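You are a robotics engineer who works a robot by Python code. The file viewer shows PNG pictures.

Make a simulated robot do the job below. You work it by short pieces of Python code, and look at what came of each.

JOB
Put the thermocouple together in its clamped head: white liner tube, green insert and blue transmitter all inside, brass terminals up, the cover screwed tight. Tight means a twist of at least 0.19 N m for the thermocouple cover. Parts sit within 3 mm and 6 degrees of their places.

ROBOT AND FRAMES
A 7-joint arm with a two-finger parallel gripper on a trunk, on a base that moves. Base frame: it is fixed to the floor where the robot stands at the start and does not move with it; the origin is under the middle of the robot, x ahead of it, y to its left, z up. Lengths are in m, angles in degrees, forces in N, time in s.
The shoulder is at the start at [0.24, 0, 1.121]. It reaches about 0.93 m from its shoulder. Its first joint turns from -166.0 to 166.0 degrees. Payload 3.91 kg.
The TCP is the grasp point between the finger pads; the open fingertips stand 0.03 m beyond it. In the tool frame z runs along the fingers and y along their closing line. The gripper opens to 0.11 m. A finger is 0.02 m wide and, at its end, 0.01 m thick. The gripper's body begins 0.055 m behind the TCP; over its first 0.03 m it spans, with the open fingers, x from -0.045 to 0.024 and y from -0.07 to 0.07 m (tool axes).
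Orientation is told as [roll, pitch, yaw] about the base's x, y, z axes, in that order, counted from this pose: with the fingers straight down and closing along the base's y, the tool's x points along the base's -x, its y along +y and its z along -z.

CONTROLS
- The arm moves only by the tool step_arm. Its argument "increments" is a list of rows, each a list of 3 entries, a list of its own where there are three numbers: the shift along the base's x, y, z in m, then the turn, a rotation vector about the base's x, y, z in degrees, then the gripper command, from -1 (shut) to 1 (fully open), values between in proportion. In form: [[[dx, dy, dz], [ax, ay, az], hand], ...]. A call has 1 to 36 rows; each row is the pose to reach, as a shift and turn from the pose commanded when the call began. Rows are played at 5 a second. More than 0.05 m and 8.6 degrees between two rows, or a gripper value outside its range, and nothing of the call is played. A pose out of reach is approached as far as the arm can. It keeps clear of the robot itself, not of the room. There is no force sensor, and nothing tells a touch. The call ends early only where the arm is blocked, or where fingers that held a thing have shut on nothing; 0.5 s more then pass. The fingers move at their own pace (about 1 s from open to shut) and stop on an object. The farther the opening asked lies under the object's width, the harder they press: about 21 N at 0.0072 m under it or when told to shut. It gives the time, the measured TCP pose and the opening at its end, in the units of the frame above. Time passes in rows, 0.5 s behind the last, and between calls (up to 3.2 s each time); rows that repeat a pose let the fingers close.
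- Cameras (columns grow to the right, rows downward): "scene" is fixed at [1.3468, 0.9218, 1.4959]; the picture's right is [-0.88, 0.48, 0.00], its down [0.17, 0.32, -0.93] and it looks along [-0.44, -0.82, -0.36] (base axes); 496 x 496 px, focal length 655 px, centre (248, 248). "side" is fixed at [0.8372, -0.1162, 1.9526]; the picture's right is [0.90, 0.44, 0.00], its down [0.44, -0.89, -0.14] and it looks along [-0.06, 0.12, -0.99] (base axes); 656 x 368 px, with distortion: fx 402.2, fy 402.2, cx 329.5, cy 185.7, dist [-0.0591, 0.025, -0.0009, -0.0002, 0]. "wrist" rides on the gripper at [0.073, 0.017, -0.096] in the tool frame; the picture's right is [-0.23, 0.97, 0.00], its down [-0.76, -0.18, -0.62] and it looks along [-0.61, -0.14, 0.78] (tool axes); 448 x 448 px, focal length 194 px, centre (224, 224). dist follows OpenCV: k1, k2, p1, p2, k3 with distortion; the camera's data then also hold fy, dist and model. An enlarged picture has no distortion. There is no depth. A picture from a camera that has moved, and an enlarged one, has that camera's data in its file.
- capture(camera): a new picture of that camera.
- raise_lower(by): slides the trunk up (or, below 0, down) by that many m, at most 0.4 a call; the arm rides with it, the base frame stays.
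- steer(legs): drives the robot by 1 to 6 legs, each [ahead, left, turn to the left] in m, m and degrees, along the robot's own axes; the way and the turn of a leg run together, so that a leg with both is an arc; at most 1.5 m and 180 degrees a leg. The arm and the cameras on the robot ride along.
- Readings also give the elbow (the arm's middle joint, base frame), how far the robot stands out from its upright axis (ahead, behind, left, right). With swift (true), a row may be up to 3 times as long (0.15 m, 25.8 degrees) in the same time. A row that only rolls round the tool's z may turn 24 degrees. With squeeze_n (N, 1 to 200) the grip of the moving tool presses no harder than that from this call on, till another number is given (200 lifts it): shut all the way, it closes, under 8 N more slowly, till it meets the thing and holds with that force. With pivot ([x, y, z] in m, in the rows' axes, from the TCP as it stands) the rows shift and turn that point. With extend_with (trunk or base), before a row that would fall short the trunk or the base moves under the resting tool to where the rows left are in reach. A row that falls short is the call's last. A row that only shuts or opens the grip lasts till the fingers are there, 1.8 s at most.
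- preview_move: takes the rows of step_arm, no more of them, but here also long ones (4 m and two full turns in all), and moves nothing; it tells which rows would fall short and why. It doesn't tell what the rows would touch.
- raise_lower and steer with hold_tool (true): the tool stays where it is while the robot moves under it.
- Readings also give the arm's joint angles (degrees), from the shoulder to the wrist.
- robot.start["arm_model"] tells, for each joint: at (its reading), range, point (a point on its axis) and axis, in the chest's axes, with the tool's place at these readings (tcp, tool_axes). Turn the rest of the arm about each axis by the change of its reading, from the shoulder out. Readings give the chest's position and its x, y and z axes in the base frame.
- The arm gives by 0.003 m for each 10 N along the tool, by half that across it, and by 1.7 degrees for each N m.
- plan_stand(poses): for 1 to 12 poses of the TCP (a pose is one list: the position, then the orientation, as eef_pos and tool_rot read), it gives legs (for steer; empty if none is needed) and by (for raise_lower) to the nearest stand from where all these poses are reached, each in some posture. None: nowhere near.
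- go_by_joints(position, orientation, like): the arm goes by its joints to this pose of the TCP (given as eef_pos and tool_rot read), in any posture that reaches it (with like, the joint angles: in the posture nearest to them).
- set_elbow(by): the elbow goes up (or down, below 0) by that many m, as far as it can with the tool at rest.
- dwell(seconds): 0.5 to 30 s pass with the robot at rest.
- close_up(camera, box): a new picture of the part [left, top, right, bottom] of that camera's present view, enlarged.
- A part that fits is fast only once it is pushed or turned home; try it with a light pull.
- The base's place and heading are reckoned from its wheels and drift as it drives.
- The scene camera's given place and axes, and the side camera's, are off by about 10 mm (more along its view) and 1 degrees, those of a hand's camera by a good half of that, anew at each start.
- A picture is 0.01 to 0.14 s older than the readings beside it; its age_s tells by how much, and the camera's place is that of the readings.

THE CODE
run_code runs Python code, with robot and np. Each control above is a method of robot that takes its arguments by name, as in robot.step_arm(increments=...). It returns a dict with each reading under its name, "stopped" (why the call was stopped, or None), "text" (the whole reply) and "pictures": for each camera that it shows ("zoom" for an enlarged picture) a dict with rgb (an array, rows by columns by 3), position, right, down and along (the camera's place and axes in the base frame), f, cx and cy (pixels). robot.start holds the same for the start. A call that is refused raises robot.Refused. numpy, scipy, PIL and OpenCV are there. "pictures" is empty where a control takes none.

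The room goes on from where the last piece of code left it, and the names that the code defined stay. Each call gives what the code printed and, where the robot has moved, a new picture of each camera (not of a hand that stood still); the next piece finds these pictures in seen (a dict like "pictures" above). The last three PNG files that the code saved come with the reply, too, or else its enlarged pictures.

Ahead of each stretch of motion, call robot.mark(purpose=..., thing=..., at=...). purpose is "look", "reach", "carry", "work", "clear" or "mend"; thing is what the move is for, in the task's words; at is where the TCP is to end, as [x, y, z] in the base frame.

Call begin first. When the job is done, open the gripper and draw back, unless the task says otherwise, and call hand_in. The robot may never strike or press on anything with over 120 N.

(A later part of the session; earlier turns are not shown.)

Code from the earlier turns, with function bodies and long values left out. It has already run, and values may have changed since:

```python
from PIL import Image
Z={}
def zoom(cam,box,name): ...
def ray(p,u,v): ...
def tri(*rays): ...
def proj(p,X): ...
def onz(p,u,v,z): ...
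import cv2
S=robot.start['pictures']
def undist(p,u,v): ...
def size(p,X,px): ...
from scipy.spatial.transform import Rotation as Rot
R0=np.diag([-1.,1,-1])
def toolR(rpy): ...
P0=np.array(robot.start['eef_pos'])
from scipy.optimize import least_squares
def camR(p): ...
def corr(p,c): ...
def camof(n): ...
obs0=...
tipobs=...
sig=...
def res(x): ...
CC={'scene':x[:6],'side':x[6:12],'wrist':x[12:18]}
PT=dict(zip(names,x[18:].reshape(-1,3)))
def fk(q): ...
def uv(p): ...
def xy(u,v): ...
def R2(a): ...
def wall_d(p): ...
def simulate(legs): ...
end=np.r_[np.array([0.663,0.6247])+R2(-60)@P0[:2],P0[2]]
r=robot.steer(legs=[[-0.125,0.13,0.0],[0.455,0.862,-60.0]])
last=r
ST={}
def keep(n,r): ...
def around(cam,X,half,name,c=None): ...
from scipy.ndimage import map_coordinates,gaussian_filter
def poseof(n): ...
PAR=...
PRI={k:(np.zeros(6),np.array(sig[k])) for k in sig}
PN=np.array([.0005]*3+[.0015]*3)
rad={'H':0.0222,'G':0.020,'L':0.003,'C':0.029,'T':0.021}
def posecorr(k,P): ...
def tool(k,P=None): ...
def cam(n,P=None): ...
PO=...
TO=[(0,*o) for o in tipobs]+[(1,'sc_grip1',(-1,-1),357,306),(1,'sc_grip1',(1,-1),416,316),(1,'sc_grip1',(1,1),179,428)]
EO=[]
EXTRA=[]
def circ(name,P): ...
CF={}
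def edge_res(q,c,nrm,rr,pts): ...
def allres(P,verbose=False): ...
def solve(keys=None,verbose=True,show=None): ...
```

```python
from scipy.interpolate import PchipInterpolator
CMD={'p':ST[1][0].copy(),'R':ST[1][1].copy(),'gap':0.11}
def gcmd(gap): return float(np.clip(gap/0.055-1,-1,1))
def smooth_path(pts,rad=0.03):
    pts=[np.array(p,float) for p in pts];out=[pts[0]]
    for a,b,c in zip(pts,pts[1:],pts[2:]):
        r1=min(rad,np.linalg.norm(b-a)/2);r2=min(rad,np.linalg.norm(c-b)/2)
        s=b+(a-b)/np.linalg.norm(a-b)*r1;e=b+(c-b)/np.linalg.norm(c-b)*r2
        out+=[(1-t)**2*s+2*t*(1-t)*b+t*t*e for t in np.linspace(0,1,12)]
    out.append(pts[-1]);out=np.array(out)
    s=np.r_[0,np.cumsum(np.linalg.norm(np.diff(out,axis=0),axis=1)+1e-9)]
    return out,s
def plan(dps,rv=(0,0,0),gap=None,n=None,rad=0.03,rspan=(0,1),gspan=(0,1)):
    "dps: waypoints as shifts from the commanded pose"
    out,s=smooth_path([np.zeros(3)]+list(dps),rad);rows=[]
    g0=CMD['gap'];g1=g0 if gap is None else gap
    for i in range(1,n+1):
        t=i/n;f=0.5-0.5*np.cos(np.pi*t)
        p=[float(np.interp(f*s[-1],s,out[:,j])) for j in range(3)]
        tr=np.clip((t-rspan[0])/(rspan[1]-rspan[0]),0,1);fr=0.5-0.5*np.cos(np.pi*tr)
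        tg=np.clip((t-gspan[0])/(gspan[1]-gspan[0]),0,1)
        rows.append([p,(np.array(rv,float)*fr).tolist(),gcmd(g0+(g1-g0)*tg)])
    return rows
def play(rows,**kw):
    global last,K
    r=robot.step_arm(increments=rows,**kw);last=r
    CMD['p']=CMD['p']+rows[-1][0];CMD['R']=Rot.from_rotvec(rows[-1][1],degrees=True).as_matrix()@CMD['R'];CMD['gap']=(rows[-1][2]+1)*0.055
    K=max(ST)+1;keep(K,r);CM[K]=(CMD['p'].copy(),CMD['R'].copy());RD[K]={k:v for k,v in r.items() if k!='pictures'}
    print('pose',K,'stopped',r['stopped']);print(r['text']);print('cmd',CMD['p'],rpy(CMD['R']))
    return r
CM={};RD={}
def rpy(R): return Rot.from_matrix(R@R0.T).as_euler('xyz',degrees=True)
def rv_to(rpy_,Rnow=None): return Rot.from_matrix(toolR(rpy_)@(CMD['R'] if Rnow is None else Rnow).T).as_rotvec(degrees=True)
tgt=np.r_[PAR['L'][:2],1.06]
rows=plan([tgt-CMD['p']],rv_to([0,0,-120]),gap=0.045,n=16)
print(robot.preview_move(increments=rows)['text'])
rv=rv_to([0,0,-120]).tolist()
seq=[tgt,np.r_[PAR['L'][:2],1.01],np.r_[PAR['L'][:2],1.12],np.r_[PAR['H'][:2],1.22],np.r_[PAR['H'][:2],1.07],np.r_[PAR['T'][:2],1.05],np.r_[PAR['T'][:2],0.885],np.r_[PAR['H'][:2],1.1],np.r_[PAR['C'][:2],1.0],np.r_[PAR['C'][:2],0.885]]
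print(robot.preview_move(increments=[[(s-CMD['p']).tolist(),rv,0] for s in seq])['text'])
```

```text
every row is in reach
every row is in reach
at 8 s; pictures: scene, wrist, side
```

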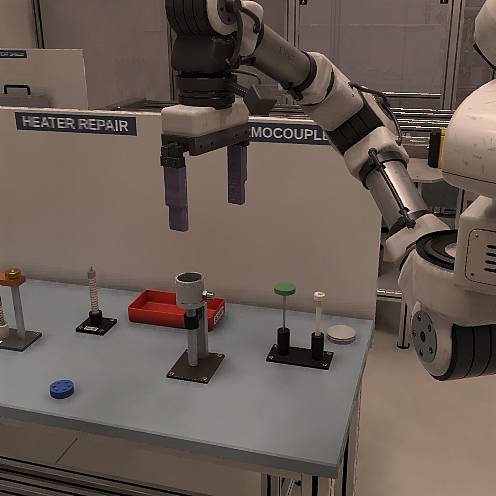

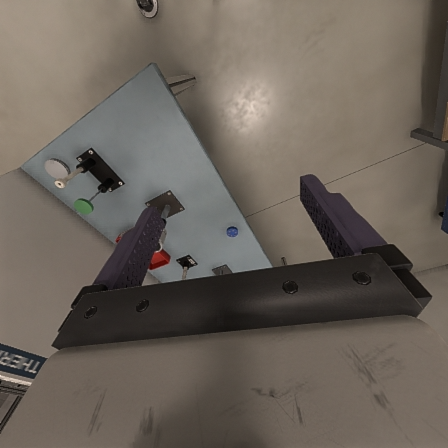

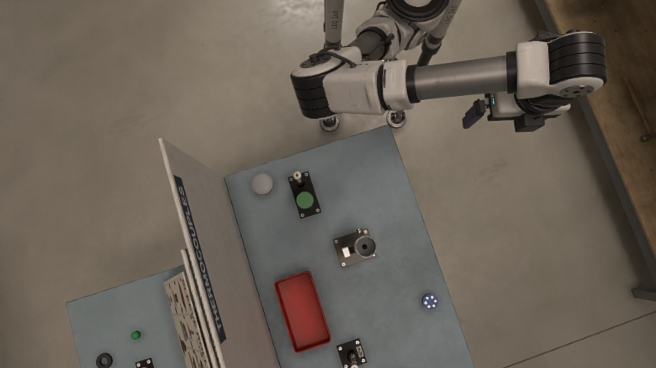

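```python
robot.mark(purpose='reach',thing='white liner tube',at=[0.702,-0.006,1.008])
rows=plan([tgt+[0,0,0.03]-CMD['p'],tgt-CMD['p']],rv_to([0,0,-120]),gap=0.042,n=16,rad=0.05)
r=play(rows)
p=around('scene',PAR['L'][:3]+[0,0,0.025],42,'sc_g2')
p=around('wrist',PAR['L'][:3],40,'w2_L') if False else None
```

```text
pose 2 stopped None
clock: 11.7
eef_pos: [0.7022, -0.0063, 1.0574]
tool_rot: [0.1, 0.1, -119.8]
finger_gap: 0.0419
joint angles: [100.6, 101.3, -74.9, 116.6, -73.0, 97.9, -101.8]
elbow: [0.4573, 0.2576, 1.2036]
joints allow a turn about the tool's z of: [80.0, -70.0]
trunk travel left (down, up): [-0.636, 0.046]
robot x, y, heading: [0.6619, 0.6108, -60.1]
stands out: [0.617, 0.34, 0.34, 0.42]
chest position: [0.7301, 0.4895, 1.1229]
chest axes: [[0.4961, -0.8682, 0.0], [0.8682, 0.4961, 0.0001], [-0.0001, -0.0001, 1.0]]
cmd [ 0.702 -0.006  1.06 ] [   0.    0. -120.]
at 12 s; pictures: scene, wrist, side, sc_g2.png
```

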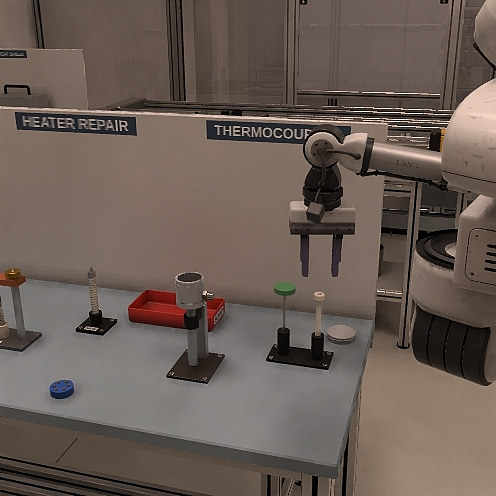

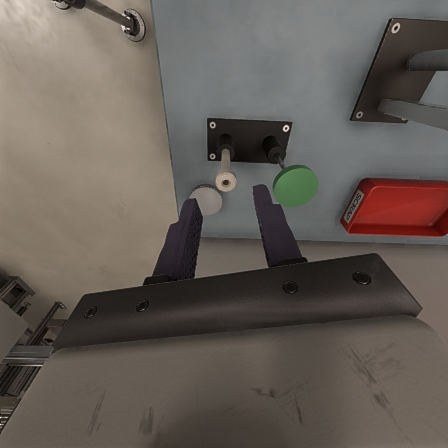

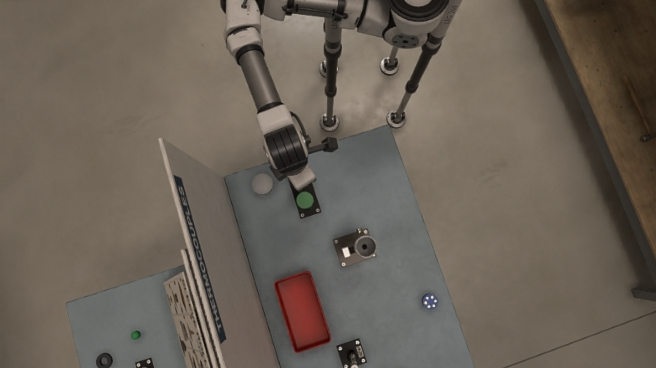

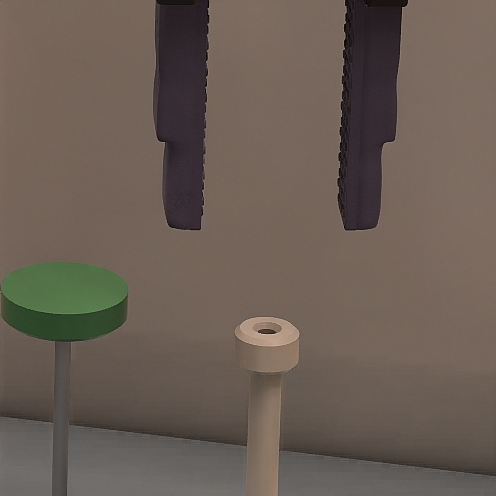

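```python
WC={0:Z['w0'],1:Z['w1_rack']}
def wz(name,box): 
    p=zoom('wrist',box,'w%d_%s'%(K,name));WC[K]=p;return p
wz('hb',[340,12,448,128]);wz('rack',[200,105,300,205]);wz('G',[250,145,330,225]);wz('L',[178,150,278,240])
for k in WC: print(ST[k][1].T@(WC[k]['position']-ST[k][0]),Rot.from_matrix(ST[k][1].T@camR(WC[k])).as_rotvec(degrees=True))
# mount as its own parameters
q=cam('w1_rack');p1,R1=tool(1)
RM0=ST[1][1].T@camR(WC[1])
PAR['mount']=np.r_[R1.T@(q['position']-p1),Rot.from_matrix(RM0.T@R1.T@camR(q)).as_rotvec()]
PAR['nom']=np.r_[0.073,0.017,-0.096,0,0,0];PRI['nom']=(PAR['nom'].copy(),np.array([.0003]*3+[.01]*3))
PRI['mount']=(PAR['nom'].copy(),np.array([.005]*3+[.007]*3))
del PAR['wrist'],PRI['wrist']
def cam(n,P=None):
    P=P or PAR
    if camof(n)!='wrist': return corr(Z[n],P[camof(n)])
    p,Rt=tool(poseof(n),P);q=dict(Z[n]);m=P['mount']
    q['position']=p+Rt@m[:3];q['right'],q['down'],q['along']=(Rt@RM0@Rot.from_rotvec(m[3:]).as_matrix()).T
    return q
PN=np.array([.0007]*3+[.0017]*3)
PRI['p1']=(np.zeros(6),PN)
def camread(P):
    r=[]
    for k in WC:
        if k==0 or 'p%d'%k not in P: continue
        p,Rt=tool(k,P);m=P['nom']
        r.append(np.r_[p+Rt@m[:3]-WC[k]['position'],Rot.from_matrix((Rt@RM0@Rot.from_rotvec(m[3:]).as_matrix()).T@camR(WC[k])).as_rotvec()]/PN)
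    return np.concatenate(r)
EXTRA[:]=[camread]
def addpose(k): PAR['p%d'%k]=np.zeros(6);PRI['p%d'%k]=(np.zeros(6),PN)
addpose(2)
for pic,ns in[('w2_L','LC'),('w2_G','G'),('w2_rack',['r1','r2','r3']),('w2_hb',['h1','h2'])]:
    for n in ns: print(pic,n,proj(cam(pic),PAR[n][:3]))
def tipsproj(k,pic):
    p,Rt=tool(k);f=PAR['fing']
    for sx in(-1,1):
        for sy in(-1,1): print(pic,(sx,sy),np.round(proj(cam(pic),p+Rt@np.array([sx*f[0],sy*(ST[k][2]/2+f[1]),f[2]])),1))
tipsproj(2,'w2_L');tipsproj(2,'sc_g2')
```

```text
[ 0.072   0.0172 -0.0965] [-27.4119 -34.5541  98.745 ]
[ 0.0712  0.0158 -0.0959] [-27.4213 -34.4109  98.7663]
[ 0.075   0.0176 -0.0961] [-27.5313 -34.5799  98.8252]
w2_L L [218.3971 162.993 ]
w2_L C [125.6013 254.0768]
w2_G G [266.5675 236.8126]
w2_rack r1 [58.9055 84.4859]
w2_rack r2 [ 57.9849 226.9298]
w2_rack r3 [390.6866 100.9663]
w2_hb h1 [257.6308  53.8687]
w2_hb h2 [113.382  393.2859]
w2_L (-1, -1) [119.8 324.6]
w2_L (-1, 1) [353.  280.5]
w2_L (1, -1) [ 86.6 234.3]
w2_L (1, 1) [337.8 182.6]
sc_g2 (-1, -1) [335.7 207.9]
sc_g2 (-1, 1) [196.6 207.9]
sc_g2 (1, -1) [342.5 232.8]
sc_g2 (1, 1) [201.2 232.9]
at 12 s; pictures: w2_rack.png, w2_G.png, w2_L.png
```

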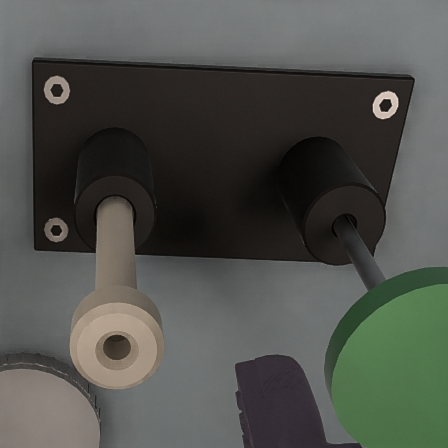

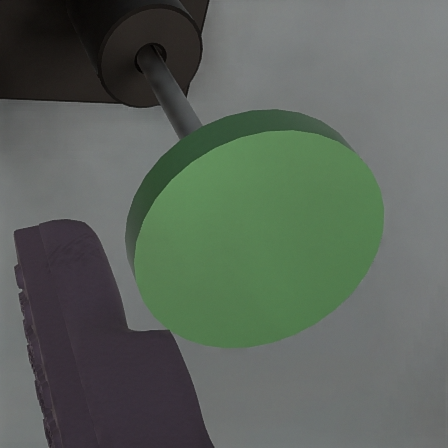

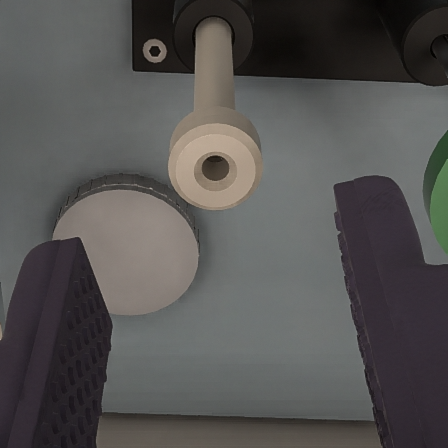

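```python
def basis(n):
    a=np.cross(n,[0,1,0]);a/=np.linalg.norm(a);return a,np.cross(n,a)
def cpts(q,c,nrm,rr,th):
    a,b=basis(nrm);return proj(q,c+rr*(np.outer(np.cos(th),a)+np.outer(np.sin(th),b)))
def findedges(pic,c,nrm,rr,off=4,w=3,N=90,arc=None,q=None,minq=0.25):
    q=q or cam(pic);im=gaussian_filter(Z[pic]['rgb'].astype(float),(0.8,0.8,0));h,wd=im.shape[:2]
    th=np.linspace(0,2*np.pi,N,endpoint=False);pts=cpts(q,c,nrm,rr,th);t=cpts(q,c,nrm,rr,th+.01)-pts
    nn=np.c_[t[:,1],-t[:,0]];nn/=np.linalg.norm(nn,axis=1)[:,None]
    ok=(pts[:,0]>6)&(pts[:,0]<wd-6)&(pts[:,1]>6)&(pts[:,1]<h-6)
    if arc is not None:
        d=pts-proj(q,c);a=np.degrees(np.arctan2(-d[:,1],d[:,0]))
        ok&=np.any([((a-lo)%360)<=(hi-lo) for lo,hi in arc],axis=0)
    pts=pts[ok];nn=nn[ok]
    def samp(p): return np.stack([map_coordinates(im[...,j],[p[...,1]-.5,p[...,0]-.5],order=1,mode='nearest') for j in range(3)],-1)
    def grad(p,n): return np.linalg.norm(samp(p+n*.7)-samp(p-n*.7),axis=-1)
    if off:
        os=np.array([(a,b) for a in range(-off,off+1) for b in range(-off,off+1)],float)
        sc_=np.sqrt(grad(pts[None]+os[:,None],nn[None])).sum(1);pts=pts+os[np.argmax(sc_)]
    s=np.arange(-w,w+.01,.2);g=grad(pts[:,None]+s[None,:,None]*nn[:,None],nn[:,None]);g=gaussian_filter(g,(0,2),mode='nearest')
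    i=g.argmax(1);m=g.max(1);ok=(i>0)&(i<len(s)-1)&(m>max(2.5,minq*np.median(m)))
    return (pts+s[i][:,None]*nn)[ok]
def fitfree(pic,c,nrm,rr,pts,q=None):
    q=q or cam(pic);a,b=basis(nrm)
    f=lambda x:edge_res(q,c+a*x[0]+b*x[1],nrm,x[2],pts)
    s=least_squares(f,[0,0,rr],loss='cauchy',f_scale=0.4,x_scale=.001);x=s.x
    return c+a*x[0]+b*x[1],x[2],f(x)
def edges(pic,c,nrm,rr,off=4,w=3,**kw):
    for o,w_ in((off,w),(0,2),(0,1.6)):
        pts=findedges(pic,c,nrm,rr,off=o,w=w_,**kw);c,rr,e=fitfree(pic,c,nrm,rr,pts,kw.get('q'))
    return pts[np.abs(e)<0.9],c,rr,e
def addedge(n,pic,s=0.4,**kw):
    c,nrm,rr=circ(n,PAR);pts,c2,r2,e=edges(pic,c,nrm,rr,**kw)
    print(n,pic,len(pts),'d mm',np.round((c2-c)*1000,2),'r',round(r2*1000,2),'med',round(np.median(np.abs(e)),2))
    EO[:]=[o for o in EO if (o[0],o[1])!=(n,pic)]+[(n,pic,pts,s)]
    PO[:]=[o for o in PO if (o[0],o[1])!=(n,pic)]
def overlay(pics,fn='ov.png',extra=(),sc_=2):
    ims=[]
    for pic in pics:
        im=cv2.resize(np.ascontiguousarray(Z[pic]['rgb']),None,fx=sc_,fy=sc_,interpolation=cv2.INTER_CUBIC)
        for n,p_,pts,s in EO:
            if p_==pic:
                for u,v in pts: cv2.circle(im,(int(u*sc_),int(v*sc_)),1,(255,0,0),-1)
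        for c,nrm,rr in extra:
            for u,v in cpts(cam(pic),np.array(c),np.array(nrm,float),rr,np.linspace(0,6.283,60)): cv2.circle(im,(int(u*sc_),int(v*sc_)),1,(0,255,255),-1)
        ims.append(im)
    H_=max(i.shape[0] for i in ims)
    Image.fromarray(np.hstack([np.pad(i,((0,H_-i.shape[0]),(0,0),(0,0))) for i in ims])).save(fn)
PO+=[('L','w2_L',215.5,171,1),('G','w2_G',261,243,3),('r1','w2_rack',57,90,1),('r2','w2_rack',56,230,1),('r3','w2_rack',386,105,1)]
TO+=[(2,'w2_L',(1,-1),79,237),(2,'w2_L',(-1,-1),112,323),(2,'w2_L',(1,1),335,184),(2,'sc_g2',(1,1),201,229.5),(2,'sc_g2',(1,-1),345,229.5)]
solve(verbose=False,show=[])
PAR['L'][3]=0.0047
for n,pics in {'r1':['sc_rbase6','si_rack','w0','w1_rack','w2_rack'],'r2':['sc_rbase6','si_rack','w0','w1_rack','w2_rack'],'r3':['sc_rbase6','si_rack','w1_rack','w2_rack'],'r4':['si_rack','w0'],
 'h1':['sc_hbase6','si_head','w1_head','w2_hb'],'h2':['sc_hbase6','si_head','w1_head','w2_hb'],'h3':['sc_hbase6','w1_head'],'h4':['si_head'],
 'G':['sc_rack6','si_rack','w0','w1_rack','w2_G'],'T':['sc_tx','si_tx'],'H':['sc_head6','si_head'],'C':['sc_rbase6','si_rack','w2_L'],'L':['sc_g2','w2_L']}.items():
    for pic in pics: addedge(n,pic,off=(8 if pic=='w2_hb' else 2))
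PO[:]=[o for o in PO if o[1] not in('sc_rack','sc_head','si_a')]
solve()
overlay(['sc_head6','si_head'],'ov1.png');overlay(['sc_g2','w2_L'],'ov2.png');overlay(['sc_rbase6','w2_hb'],'ov3.png')
```

```text
cost 23.682863855854897
r1 sc_rbase6 90 d mm [0.06 0.38 0.  ] r 4.15 med 0.23
r1 si_rack 90 d mm [ 0.03 -0.19  0.  ] r 4.02 med 0.0
r1 w0 90 d mm [0.71 0.12 0.  ] r 4.36 med 0.01
r1 w1_rack 90 d mm [-0.19 -0.33  0.  ] r 4.14 med 0.02
r1 w2_rack 90 d mm [-0.11 -0.02  0.  ] r 4.05 med 0.01
r2 sc_rbase6 90 d mm [0.26 0.62 0.  ] r 4.19 med 0.2
r2 si_rack 90 d mm [ 0.11 -0.17  0.  ] r 4.06 med 0.01
r2 w0 90 d mm [0.67 0.08 0.  ] r 4.32 med 0.01
r2 w1_rack 90 d mm [-0.16 -0.34  0.  ] r 4.13 med 0.03
r2 w2_rack 90 d mm [-0.03  0.08  0.  ] r 4.11 med 0.19
r3 sc_rbase6 90 d mm [-0.    0.52  0.  ] r 4.17 med 0.19
r3 si_rack 90 d mm [0.06 0.06 0.  ] r 4.04 med 0.0
r3 w1_rack 90 d mm [-0.19 -0.32  0.  ] r 4.15 med 0.01
r3 w2_rack 90 d mm [-0.09  0.05  0.  ] r 4.05 med 0.03
r4 si_rack 90 d mm [ 0.13 -0.15  0.  ] r 4.04 med 0.0
r4 w0 90 d mm [0.72 0.03 0.  ] r 4.36 med 0.01
h1 sc_hbase6 90 d mm [0.25 0.54 0.  ] r 4.11 med 0.2
h1 si_head 90 d mm [0.19 0.28 0.  ] r 3.97 med 0.0
h1 w1_head 90 d mm [ 0.15 -0.15  0.  ] r 1.64 med 0.0
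h1 w2_hb 90 d mm [0.07 0.16 0.  ] r 3.98 med 0.01
h2 sc_hbase6 90 d mm [0.25 0.49 0.  ] r 4.16 med 0.22
h2 si_head 90 d mm [ 0.27 -0.03  0.  ] r 3.99 med 0.0
h2 w1_head 90 d mm [ 0.08 -0.4   0.  ] r 4.15 med 0.11
h2 w2_hb 90 d mm [ 0.05 -0.07  0.  ] r 4.06 med 0.18
h3 sc_hbase6 90 d mm [-0.11  0.71  0.  ] r 4.12 med 0.16
h3 w1_head 90 d mm [-0.13 -0.03  0.  ] r 1.63 med 0.0
h4 si_head 90 d mm [ 0.11 -0.1   0.  ] r 3.99 med 0.01
G sc_rack6 88 d mm [-0.61 -0.73  0.  ] r 19.96 med 0.2
G si_rack 80 d mm [ 0.03 -0.15  0.  ] r 20.14 med 0.18
G w0 87 d mm [ 0.75 -0.14  0.  ] r 20.15 med 0.17
G w1_rack 85 d mm [-0.52 -0.96  0.  ] r 20.0 med 0.19
G w2_G 88 d mm [-0.32 -0.5   0.  ] r 20.04 med 0.38
T sc_tx 87 d mm [0.14 0.08 0.  ] r 20.4 med 0.02
T si_tx 90 d mm [-0.08 -0.13  0.  ] r 20.45 med 0.01
H sc_head6 60 d mm [-0.75 -2.25  0.  ] r 23.05 med 0.21
H si_head 69 d mm [0.21 0.32 0.  ] r 21.44 med 0.14
C sc_rbase6 77 d mm [-0.14  0.19  0.  ] r 28.9 med 0.01
C si_rack 90 d mm [ 0.08 -0.36  0.  ] r 28.9 med 0.01
C w2_L 68 d mm [-0.24 -0.21  0.  ] r 28.95 med 0.01
L sc_g2 90 d mm [-0.5  -0.49  0.  ] r 4.49 med 0.01
L w2_L 90 d mm [-0.25 -0.19  0.  ] r 4.55 med 0.01
pt L w0 [-0.1644  2.0433]
pt L w1_rack [-0.9872  2.1701]
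pt T w1_head [-3.0409 -0.5221]
tip w0_fl 1 -1 [-1.8  0.9]
tip w0_fl -1 -1 [-1.4 -0.6]
tip w0_fr 1 1 [-0.2  0.1]
tip w0_fr -1 1 [ 1.1 -3.4]
tip sc_grip0 -1 -1 [ 0.2 -1.5]
tip sc_grip0 1 -1 [ 1.  -0.9]
tip sc_grip0 -1 1 [ 0.7 -0.8]
tip si_f -1 -1 [0.5 0.5]
tip si_f -1 1 [0.8 1. ]
tip sc_grip1 -1 -1 [ 0.  -1.8]
tip sc_grip1 1 -1 [ 0.  -1.4]
tip sc_grip1 1 1 [-1.5  3.2]
tip w2_L 1 -1 [ 1.9 -0.1]
tip w2_L -1 -1 [2.3 2.6]
tip w2_L 1 1 [-4.1  1. ]
tip sc_g2 1 1 [1.3 1. ]
tip sc_g2 1 -1 [-0.7  0.9]
edge r3 w1_rack 90 0.18 0.58
edge h1 sc_hbase6 90 0.5 0.39
edge h1 w1_head 90 -2.25 1.12
edge h2 w1_head 90 0.25 1.0
edge h3 sc_hbase6 90 0.51 0.44
edge h3 w1_head 90 -0.94 1.41
edge G sc_rack6 88 -0.35 0.36
edge G w1_rack 85 0.2 0.47
edge H sc_head6 60 1.65 0.48
edge H si_head 69 -0.94 0.36
cost 273.61523690449957
scene [-0.0147 -0.0155  0.0448  0.0064  0.01    0.0114] [1.58 1.27 1.77 1.16 1.56 1.07]
side [ 0.0035  0.0087  0.009   0.0064  0.0007 -0.0067] [1.36 1.42 1.55 1.44 1.29 1.91]
p0 [ 0.0042 -0.0082 -0.0019  0.0017  0.0009  0.    ] [0.81 0.84 0.53 1.47 1.54 2.05]
p1 [ 0.0001 -0.0007  0.0005  0.0008 -0.0014  0.0003] [0.48 0.48 0.44 1.13 1.12 1.16]
fing [0.0096 0.0004 0.03  ] [0.14 0.15 0.5 ]
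H [ 0.9199 -0.0887  1.04    0.0216] [0.58 0.67 0.74 0.07]
G [ 0.7462 -0.0534  0.9955  0.0199] [0.54 0.58 0.77 0.05]
L [ 0.7014 -0.0076  0.9896  0.0045] [0.54 0.56 0.76 0.04]
C [ 0.6088 -0.0562  0.8637  0.0287] [0.7  0.71 0.95 0.08]
T [ 1.1486 -0.1367  0.8652  0.0202] [0.83 1.03 0.97 0.07]
r1 [0.7036 0.0215 0.8569 0.0041] [0.56 0.59 0.91 0.04]
r2 [ 0.6724 -0.0091  0.8567  0.0041] [0.6  0.63 0.92 0.04]
r3 [ 0.776  -0.0522  0.8567  0.0041] [0.56 0.64 0.93 0.04]
r4 [ 0.7448 -0.0829  0.8567  0.0041] [0.61 0.68 0.96 0.08]
h1 [ 0.9169 -0.047   0.8573  0.0039] [0.55 0.68 0.91 0.04]
h2 [ 0.8576 -0.1055  0.8567  0.004 ] [0.59 0.72 0.94 0.04]
h3 [ 0.9604 -0.0946  0.8558  0.0039] [0.62 0.84 0.95 0.08]
h4 [ 0.9021 -0.1508  0.8567  0.004 ] [0.66 0.79 0.97 0.08]
mount [ 0.0787  0.0175 -0.098   0.0016 -0.0074 -0.0007] [0.34 0.25 0.63 1.28 1.4  1.55]
nom [ 0.073   0.0169 -0.0959 -0.0013 -0.0008  0.0002] [0.28 0.27 0.27 1.59 1.6  1.61]
p2 [ 0.0006  0.0005  0.0001 -0.0003  0.0008 -0.0007] [0.48 0.49 0.45 1.29 1.22 1.19]
at 12 s; pictures: ov2.png, ov3.png
```

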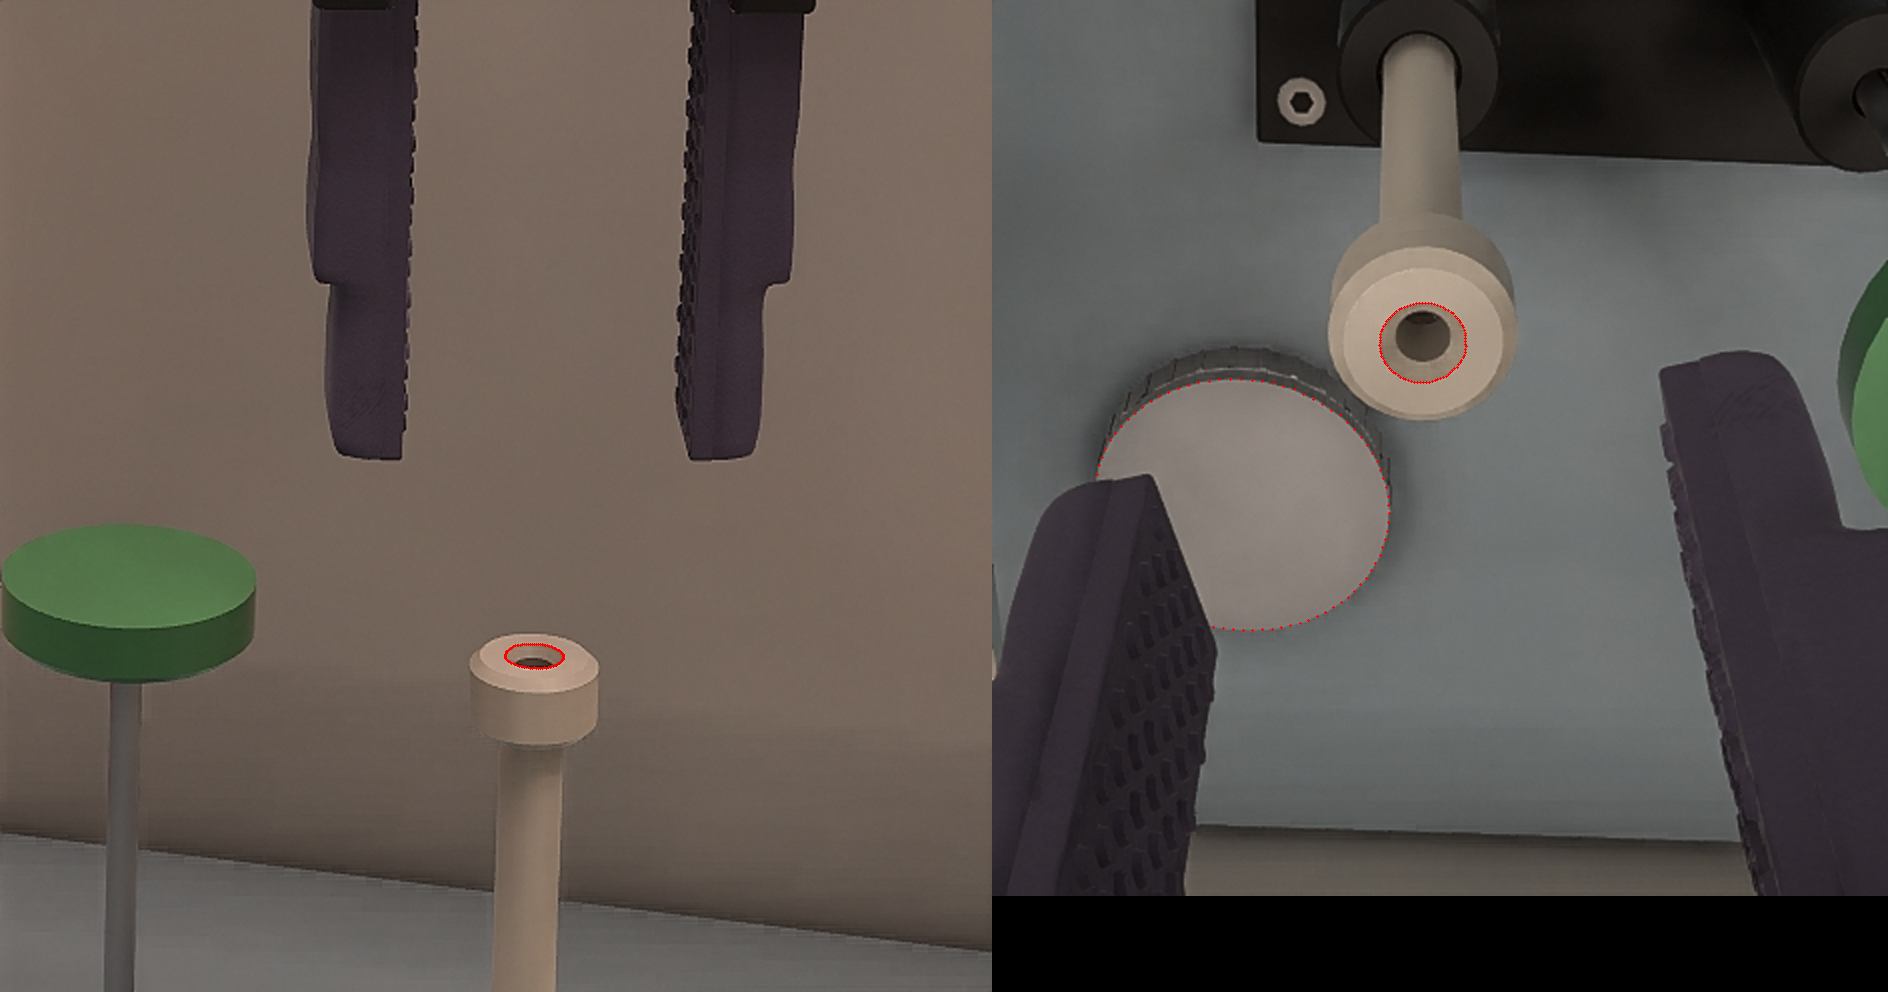

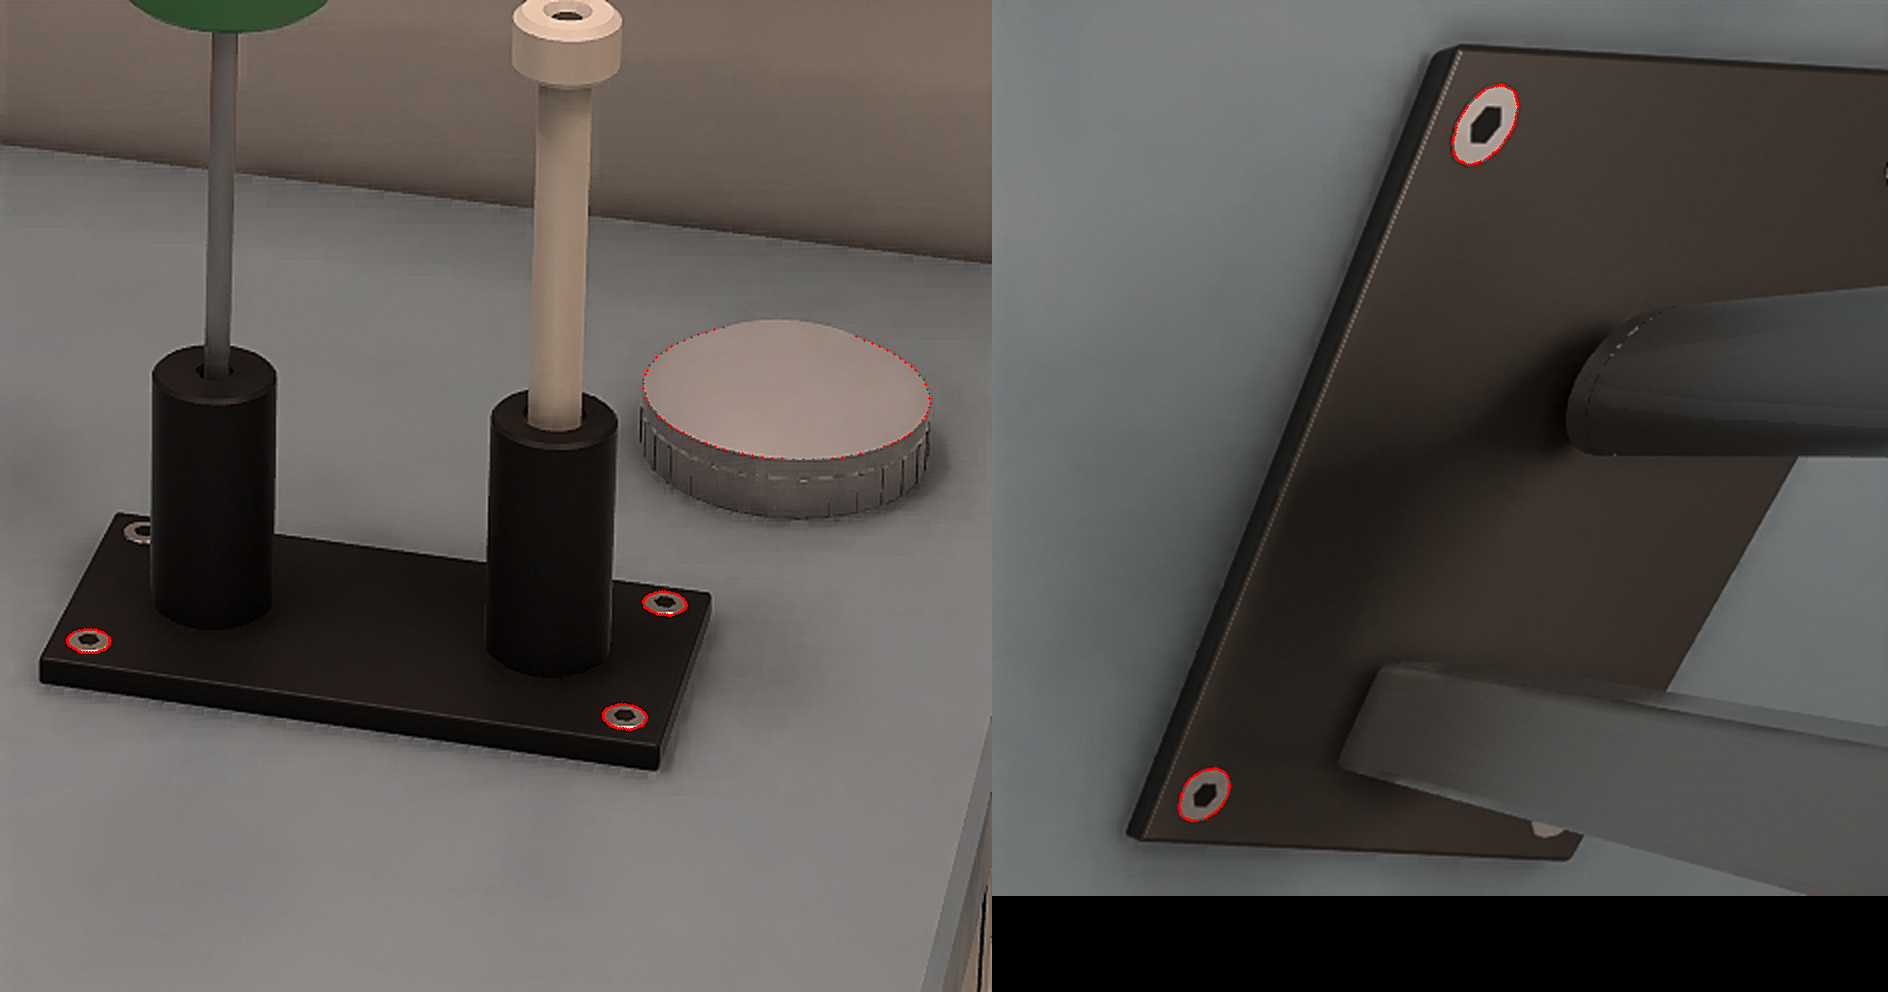

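```python
EO[:]=[o for o in EO if not(o[1]=='w1_head' and o[0] in('h1','h3')) and o[0]!='H']
PO+=[('h1','w1_head',124.3,145.3,.7),('h3','w1_head',176.5,209.5,.7),('H','sc_head',193,79,3),('H','si_head',366,197,2)]
solve(show=['H','G','L','C','T','p2','mount'])
def crop(pic,box,s,fn):
    Image.fromarray(Z[pic]['rgb']).crop(box).resize(((box[2]-box[0])*s,(box[3]-box[1])*s),Image.BICUBIC).save(fn)
crop('sc_head6',(136,80,336,200),5,'c1.png');crop('si_head',(276,107,456,287),5,'c2.png')
for n,pic,z in(('cupL','sc_rbase6',0),):pass
PAR['cupL']=np.r_[tri(ray(cam('sc_rbase6'),277,209.5),ray(cam('w2_rack'),115,216))[0],0.0122]
PAR['cupG']=np.r_[tri(ray(cam('sc_rbase6'),107,187),ray(cam('w2_rack'),344,226))[0],0.0122]
print(PAR['cupL'],PAR['cupG'])
cupL=PAR.pop('cupL');cupG=PAR.pop('cupG')
```

```text
pt L w0 [-0.1761  2.0187]
pt L w1_rack [-1.7341  1.9882]
tip w0_fl 1 -1 [-0.8  0.4]
tip w0_fl -1 -1 [-0.6 -0.9]
tip w0_fr 1 1 [-0.   0.6]
tip w0_fr -1 1 [ 1.  -2.9]
tip sc_grip0 -1 -1 [ 0.1 -0.6]
tip sc_grip0 1 -1 [1.  0.1]
tip sc_grip0 -1 1 [-0.5 -0.8]
tip si_f -1 -1 [-0.   0.3]
tip si_f -1 1 [0.3 1. ]
tip sc_grip1 -1 -1 [ 0.6 -1.2]
tip sc_grip1 1 -1 [ 0.1 -1. ]
tip sc_grip1 1 1 [-0.5  0.8]
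tip w2_L 1 -1 [ 1.6 -0.1]
tip w2_L -1 -1 [1.8 2.7]
tip w2_L 1 1 [-2.2  0.9]
tip sc_g2 1 1 [0.3 1.1]
tip sc_g2 1 -1 [-0.6  1.2]
cost 47.58524153251884
H [ 0.9214 -0.0891  1.0391  0.0216] [  0.87   0.95   1.75 100.  ]
G [ 0.7465 -0.0535  0.9957  0.02  ] [0.54 0.59 0.77 0.05]
L [ 0.7013 -0.0074  0.9897  0.0045] [0.54 0.56 0.77 0.04]
C [ 0.6085 -0.0565  0.8636  0.0289] [0.7  0.72 0.97 0.08]
T [ 1.1522 -0.1372  0.8638  0.0204] [0.92 1.04 0.99 0.07]
mount [ 0.0794  0.0173 -0.099   0.0013 -0.0057 -0.0015] [0.35 0.26 0.64 1.29 1.43 1.55]
p2 [ 0.0006  0.0006  0.0003 -0.001   0.0009 -0.0005] [0.48 0.49 0.45 1.3  1.23 1.21]
[ 0.7012 -0.0074  0.905   0.0122] [ 0.7475 -0.0545  0.9051  0.0122]
at 12 s; pictures: c1.png, c2.png
```

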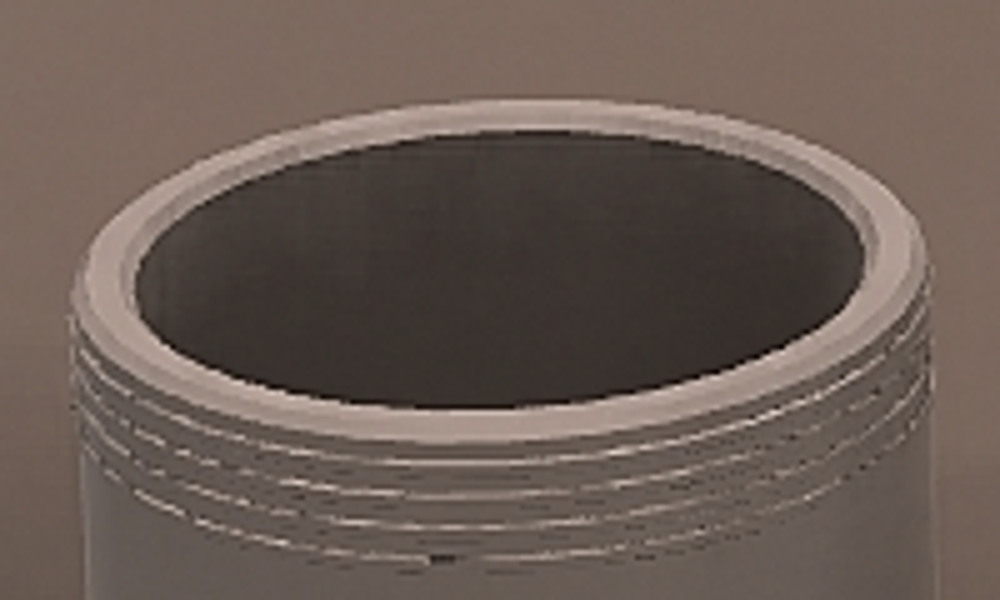

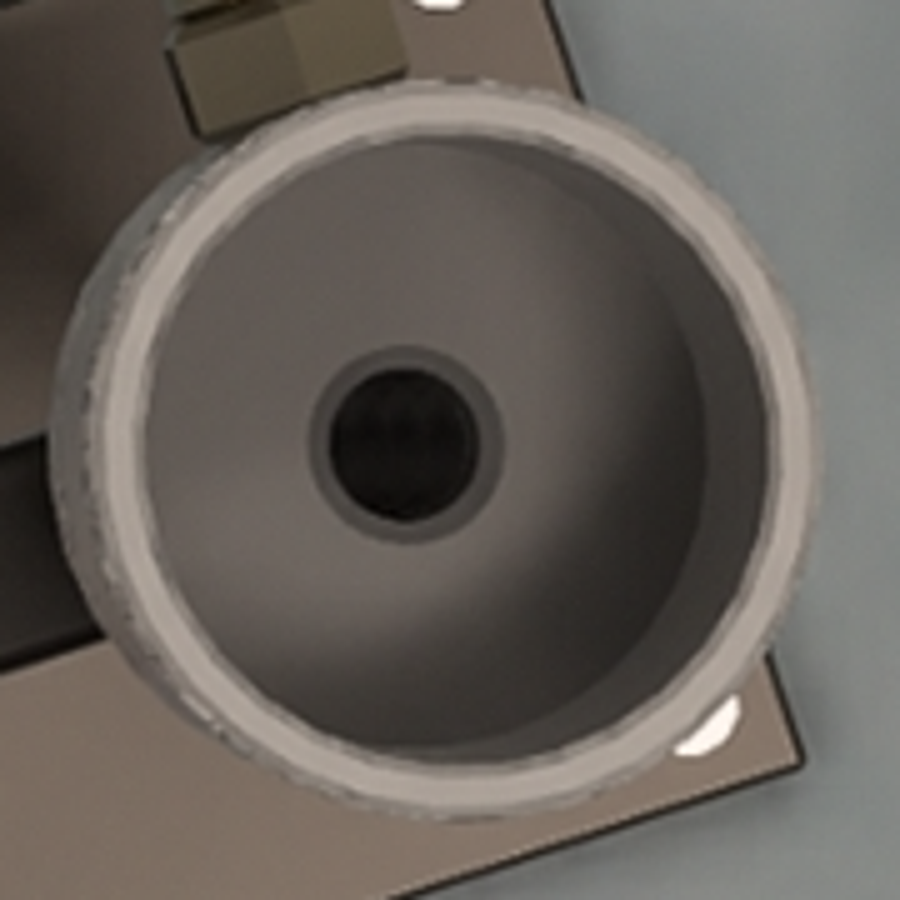

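```python
PAR['H'][3]=0.0215
addedge('H','sc_head6',arc=[(-5,185)],off=3,w=2);addedge('H','si_head',off=1,w=2)
PO[:]=[o for o in PO if o[0]!='H']
solve(verbose=False,show=['H','L'])
p,Rt=tool(2);print(p,rpy(Rt))
goal=PAR['L'][:3]+[0,0,0.018]
d=goal-p;print(d)
robot.mark(purpose='reach',thing='white liner tube',at=goal.tolist())
rows=plan([[d[0],d[1],d[2]*0.4],d],gap=0.034,n=6)
rows+=[[rows[-1][0],[0,0,0],-1]]
r=play(rows,squeeze_n=15)
p=around('scene',PAR['L'][:3]+[0,0,-0.03],42,'sc_g3');p=wz('L',[178,135,278,255])
```

```text
H sc_head6 51 d mm [0.61 0.64 0.  ] r 21.35 med 0.02
H si_head 69 d mm [0.24 0.3  0.  ] r 21.47 med 0.17
cost 49.157429375992294
H [ 0.9218 -0.0889  1.0388  0.0214] [0.6  0.67 0.75 0.07]
L [ 0.7013 -0.0074  0.9897  0.0045] [0.54 0.56 0.77 0.04]
[ 0.7028 -0.0057  1.0577] [   0.0816    0.0196 -119.8307]
[-0.0015 -0.0017 -0.05  ]
pose 3 stopped None
clock: 15.0
eef_pos: [0.7005, -0.0071, 1.0102]
tool_rot: [0.1, 0.1, -119.9]
finger_gap: 0.0184
joint angles: [101.0, 98.0, -80.1, 118.7, -78.1, 94.6, -101.4]
elbow: [0.4548, 0.2568, 1.1761]
joints allow a turn about the tool's z of: [140.0, -70.0]
trunk travel left (down, up): [-0.636, 0.046]
robot x, y, heading: [0.6619, 0.6108, -60.1]
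stands out: [0.617, 0.34, 0.34, 0.422]
chest position: [0.7301, 0.4896, 1.1229]
chest axes: [[0.4961, -0.8682, 0.0], [0.8682, 0.4961, 0.0], [0.0, 0.0, 1.0]]
cmd [ 0.7005 -0.0076  1.01  ] [   0.    0. -120.]
at 15 s; pictures: scene, wrist, side, sc_g3.png, w3_L.png
```

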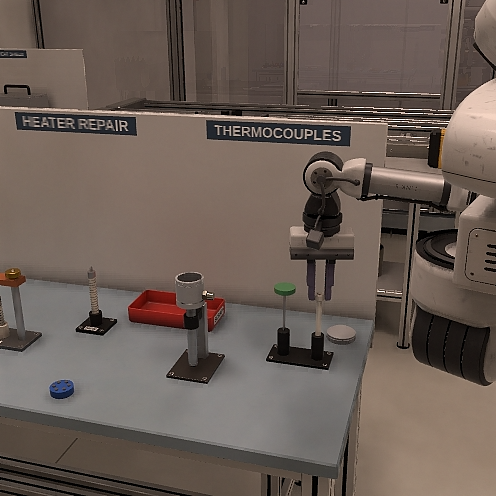

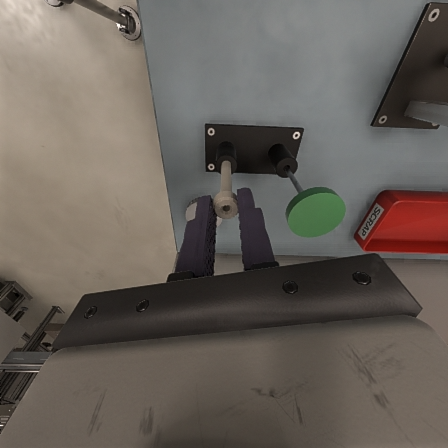

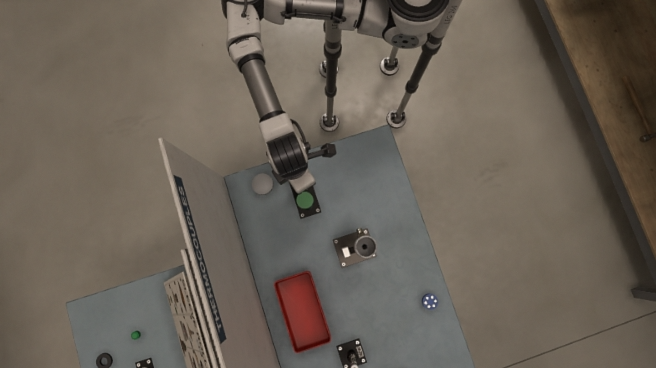

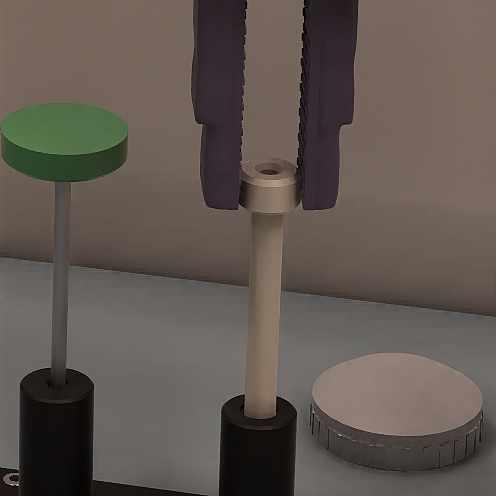

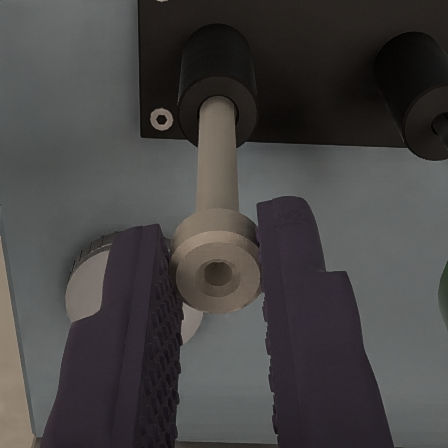

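```python
def wauto(name,X,half):
    p,Rt=tool(K);m=PAR['mount'];q=dict(S['wrist']);q['position']=p+Rt@m[:3];q['right'],q['down'],q['along']=(Rt@RM0@Rot.from_rotvec(m[3:]).as_matrix()).T
    u,v=np.clip(proj(q,X),half,448-half)
    return wz(name,[int(round(u))-half,int(round(v))-half,int(round(u))+half,int(round(v))+half])
PN[:3]=0.001
addpose(3)
wz('rack',[200,100,310,200]);wz('hb',[330,4,448,130]);wauto('G',PAR['G'][:3],38)
addedge('G','w3_G',off=14);solve(keys=['p3'],verbose=False)
for n,pic in[('r1','w3_rack'),('r2','w3_rack'),('r3','w3_rack'),('h1','w3_hb'),('h2','w3_hb')]: addedge(n,pic,off=5)
solve(verbose=False,show=['H','G','p2','p3','mount'])
for k in(2,3): print(k,tool(k)[0],rpy(tool(k)[1]),tool(k)[0]-CM[k][0])
def locate(pics,c,rr,nrm=(0,0,1),fixr=False,tilt=False,**kw):
    "free circle seen in several pictures"
    nrm=np.array(nrm,float);E=[]
    for pic in pics:
        k=dict(kw)
        if isinstance(pic,tuple): k.update(pic[1]);pic=pic[0]
        E.append((pic,edges(pic,np.array(c),nrm,rr,**k)[0]))
    def nn(x):
        n=nrm+(np.r_[x[4:6],0] if tilt else 0);return n/np.linalg.norm(n)
    f=lambda x:np.concatenate([edge_res(cam(pic),x[:3],nn(x),rr if fixr else x[3],pts) for pic,pts in E])
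    s=least_squares(f,np.r_[c,rr,0,0],x_scale=.001);print('locate',s.x,'rms',np.sqrt(np.mean(s.fun**2)).round(2),[len(e[1]) for e in E])
    return s.x
x=locate(['sc_g3','w3_L'],PAR['L'][:3],0.0045,off=6)
p,Rt=tool(3);Ltop_t=Rt.T@(x[:3]-p);print('liner top in tool',Ltop_t)
```

```text
G w3_G 77 d mm [-0.15  0.37  0.  ] r 19.95 med 0.43
cost 51.29078309098467
p3 [ 0.0002 -0.      0.0004 -0.0001  0.0003 -0.0001] [0.07 0.15 0.19 1.13 1.15 1.19]
r1 w3_rack 90 d mm [-0.06 -0.06  0.  ] r 4.06 med 0.18
r2 w3_rack 90 d mm [-0.04 -0.12  0.  ] r 4.13 med 0.01
r3 w3_rack 90 d mm [0.03 0.01 0.  ] r 4.04 med 0.18
h1 w3_hb 90 d mm [-0.04  0.18  0.  ] r 4.0 med 0.2
h2 w3_hb 90 d mm [0.04 0.09 0.  ] r 4.07 med 0.19
cost 53.39789843832441
H [ 0.9216 -0.0891  1.0388  0.0214] [0.63 0.7  0.75 0.08]
G [ 0.7463 -0.0538  0.9956  0.02  ] [0.54 0.58 0.77 0.05]
mount [ 0.0795  0.0174 -0.099   0.0011 -0.006  -0.0017] [0.34 0.25 0.64 1.15 1.41 1.57]
p2 [ 0.0003  0.0003  0.0004 -0.001   0.0009 -0.0002] [0.49 0.5  0.45 1.08 1.01 1.01]
p3 [-0.0001 -0.0002  0.0004 -0.      0.0002 -0.0007] [0.5  0.5  0.49 1.07 1.01 1.02]
2 [ 0.7025 -0.006   1.0578] [   0.0816    0.0265 -119.8094] [ 0.0004 -0.     -0.0022]
3 [ 0.7004 -0.0073  1.0106] [   0.0908    0.0947 -119.9392] [-0.0001  0.0003  0.0007]
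locate [ 0.7004 -0.0073  0.9898  0.0045  0.      0.    ] rms 0.23 [90, 74]
liner top in tool [-0.     -0.      0.0209]
at 15 s; pictures: w3_rack.png, w3_hb.png, w3_G.png
```

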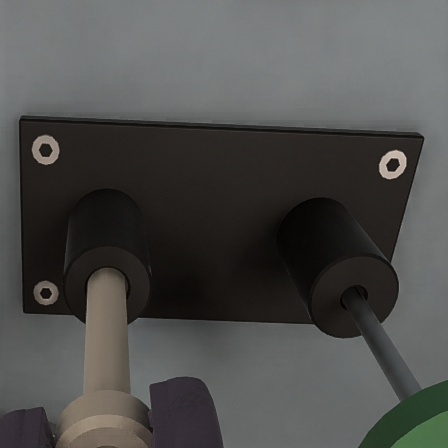

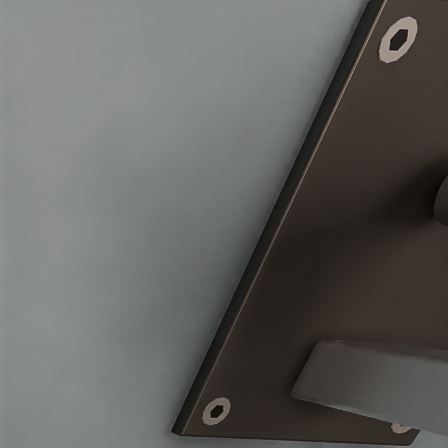

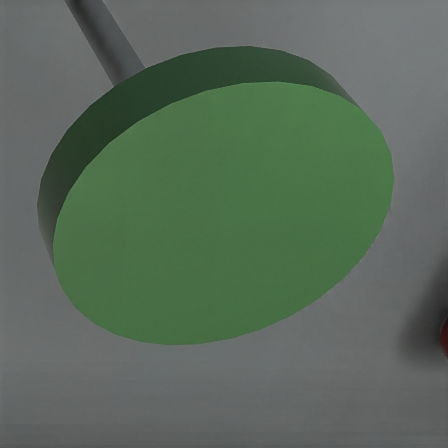

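```python
goal=np.r_[PAR['H'][:2],1.212]
robot.mark(purpose='carry',thing='white liner tube',at=[*PAR['H'][:2],1.072])
d=goal-CMD['p']
rows=plan([[0,0,d[2]+0.012],d],n=20,rad=0.05)
r=play(rows)
p=around('scene',PAR['H'][:3]+[0,0,0.02],42,'sc_t4');p=around('scene',PAR['H'][:3]+[0,0,0.11],42,'sc_g4');p=wauto('H',PAR['H'][:3],38) if addpose(K) is None else None
```

```text
pose 4 stopped None
clock: 19.3
eef_pos: [0.9215, -0.0897, 1.2116]
tool_rot: [0.0, 0.1, -119.9]
finger_gap: 0.0184
joint angles: [60.1, 115.8, -73.2, 81.8, -65.3, 108.5, -90.6]
elbow: [0.6476, 0.1112, 1.2868]
joints allow a turn about the tool's z of: [260.0, -80.0]
trunk travel left (down, up): [-0.636, 0.046]
robot x, y, heading: [0.6619, 0.6107, -60.1]
stands out: [0.798, 0.34, 0.34, 0.34]
chest position: [0.7296, 0.4899, 1.1208]
chest axes: [[0.4961, -0.8682, 0.0], [0.8682, 0.4961, 0.0], [0.0, 0.0, 1.0]]
cmd [ 0.9216 -0.0891  1.212 ] [   0.    0. -120.]
at 19 s; pictures: scene, wrist, side, sc_t4.png, sc_g4.png, w4_H.png
```

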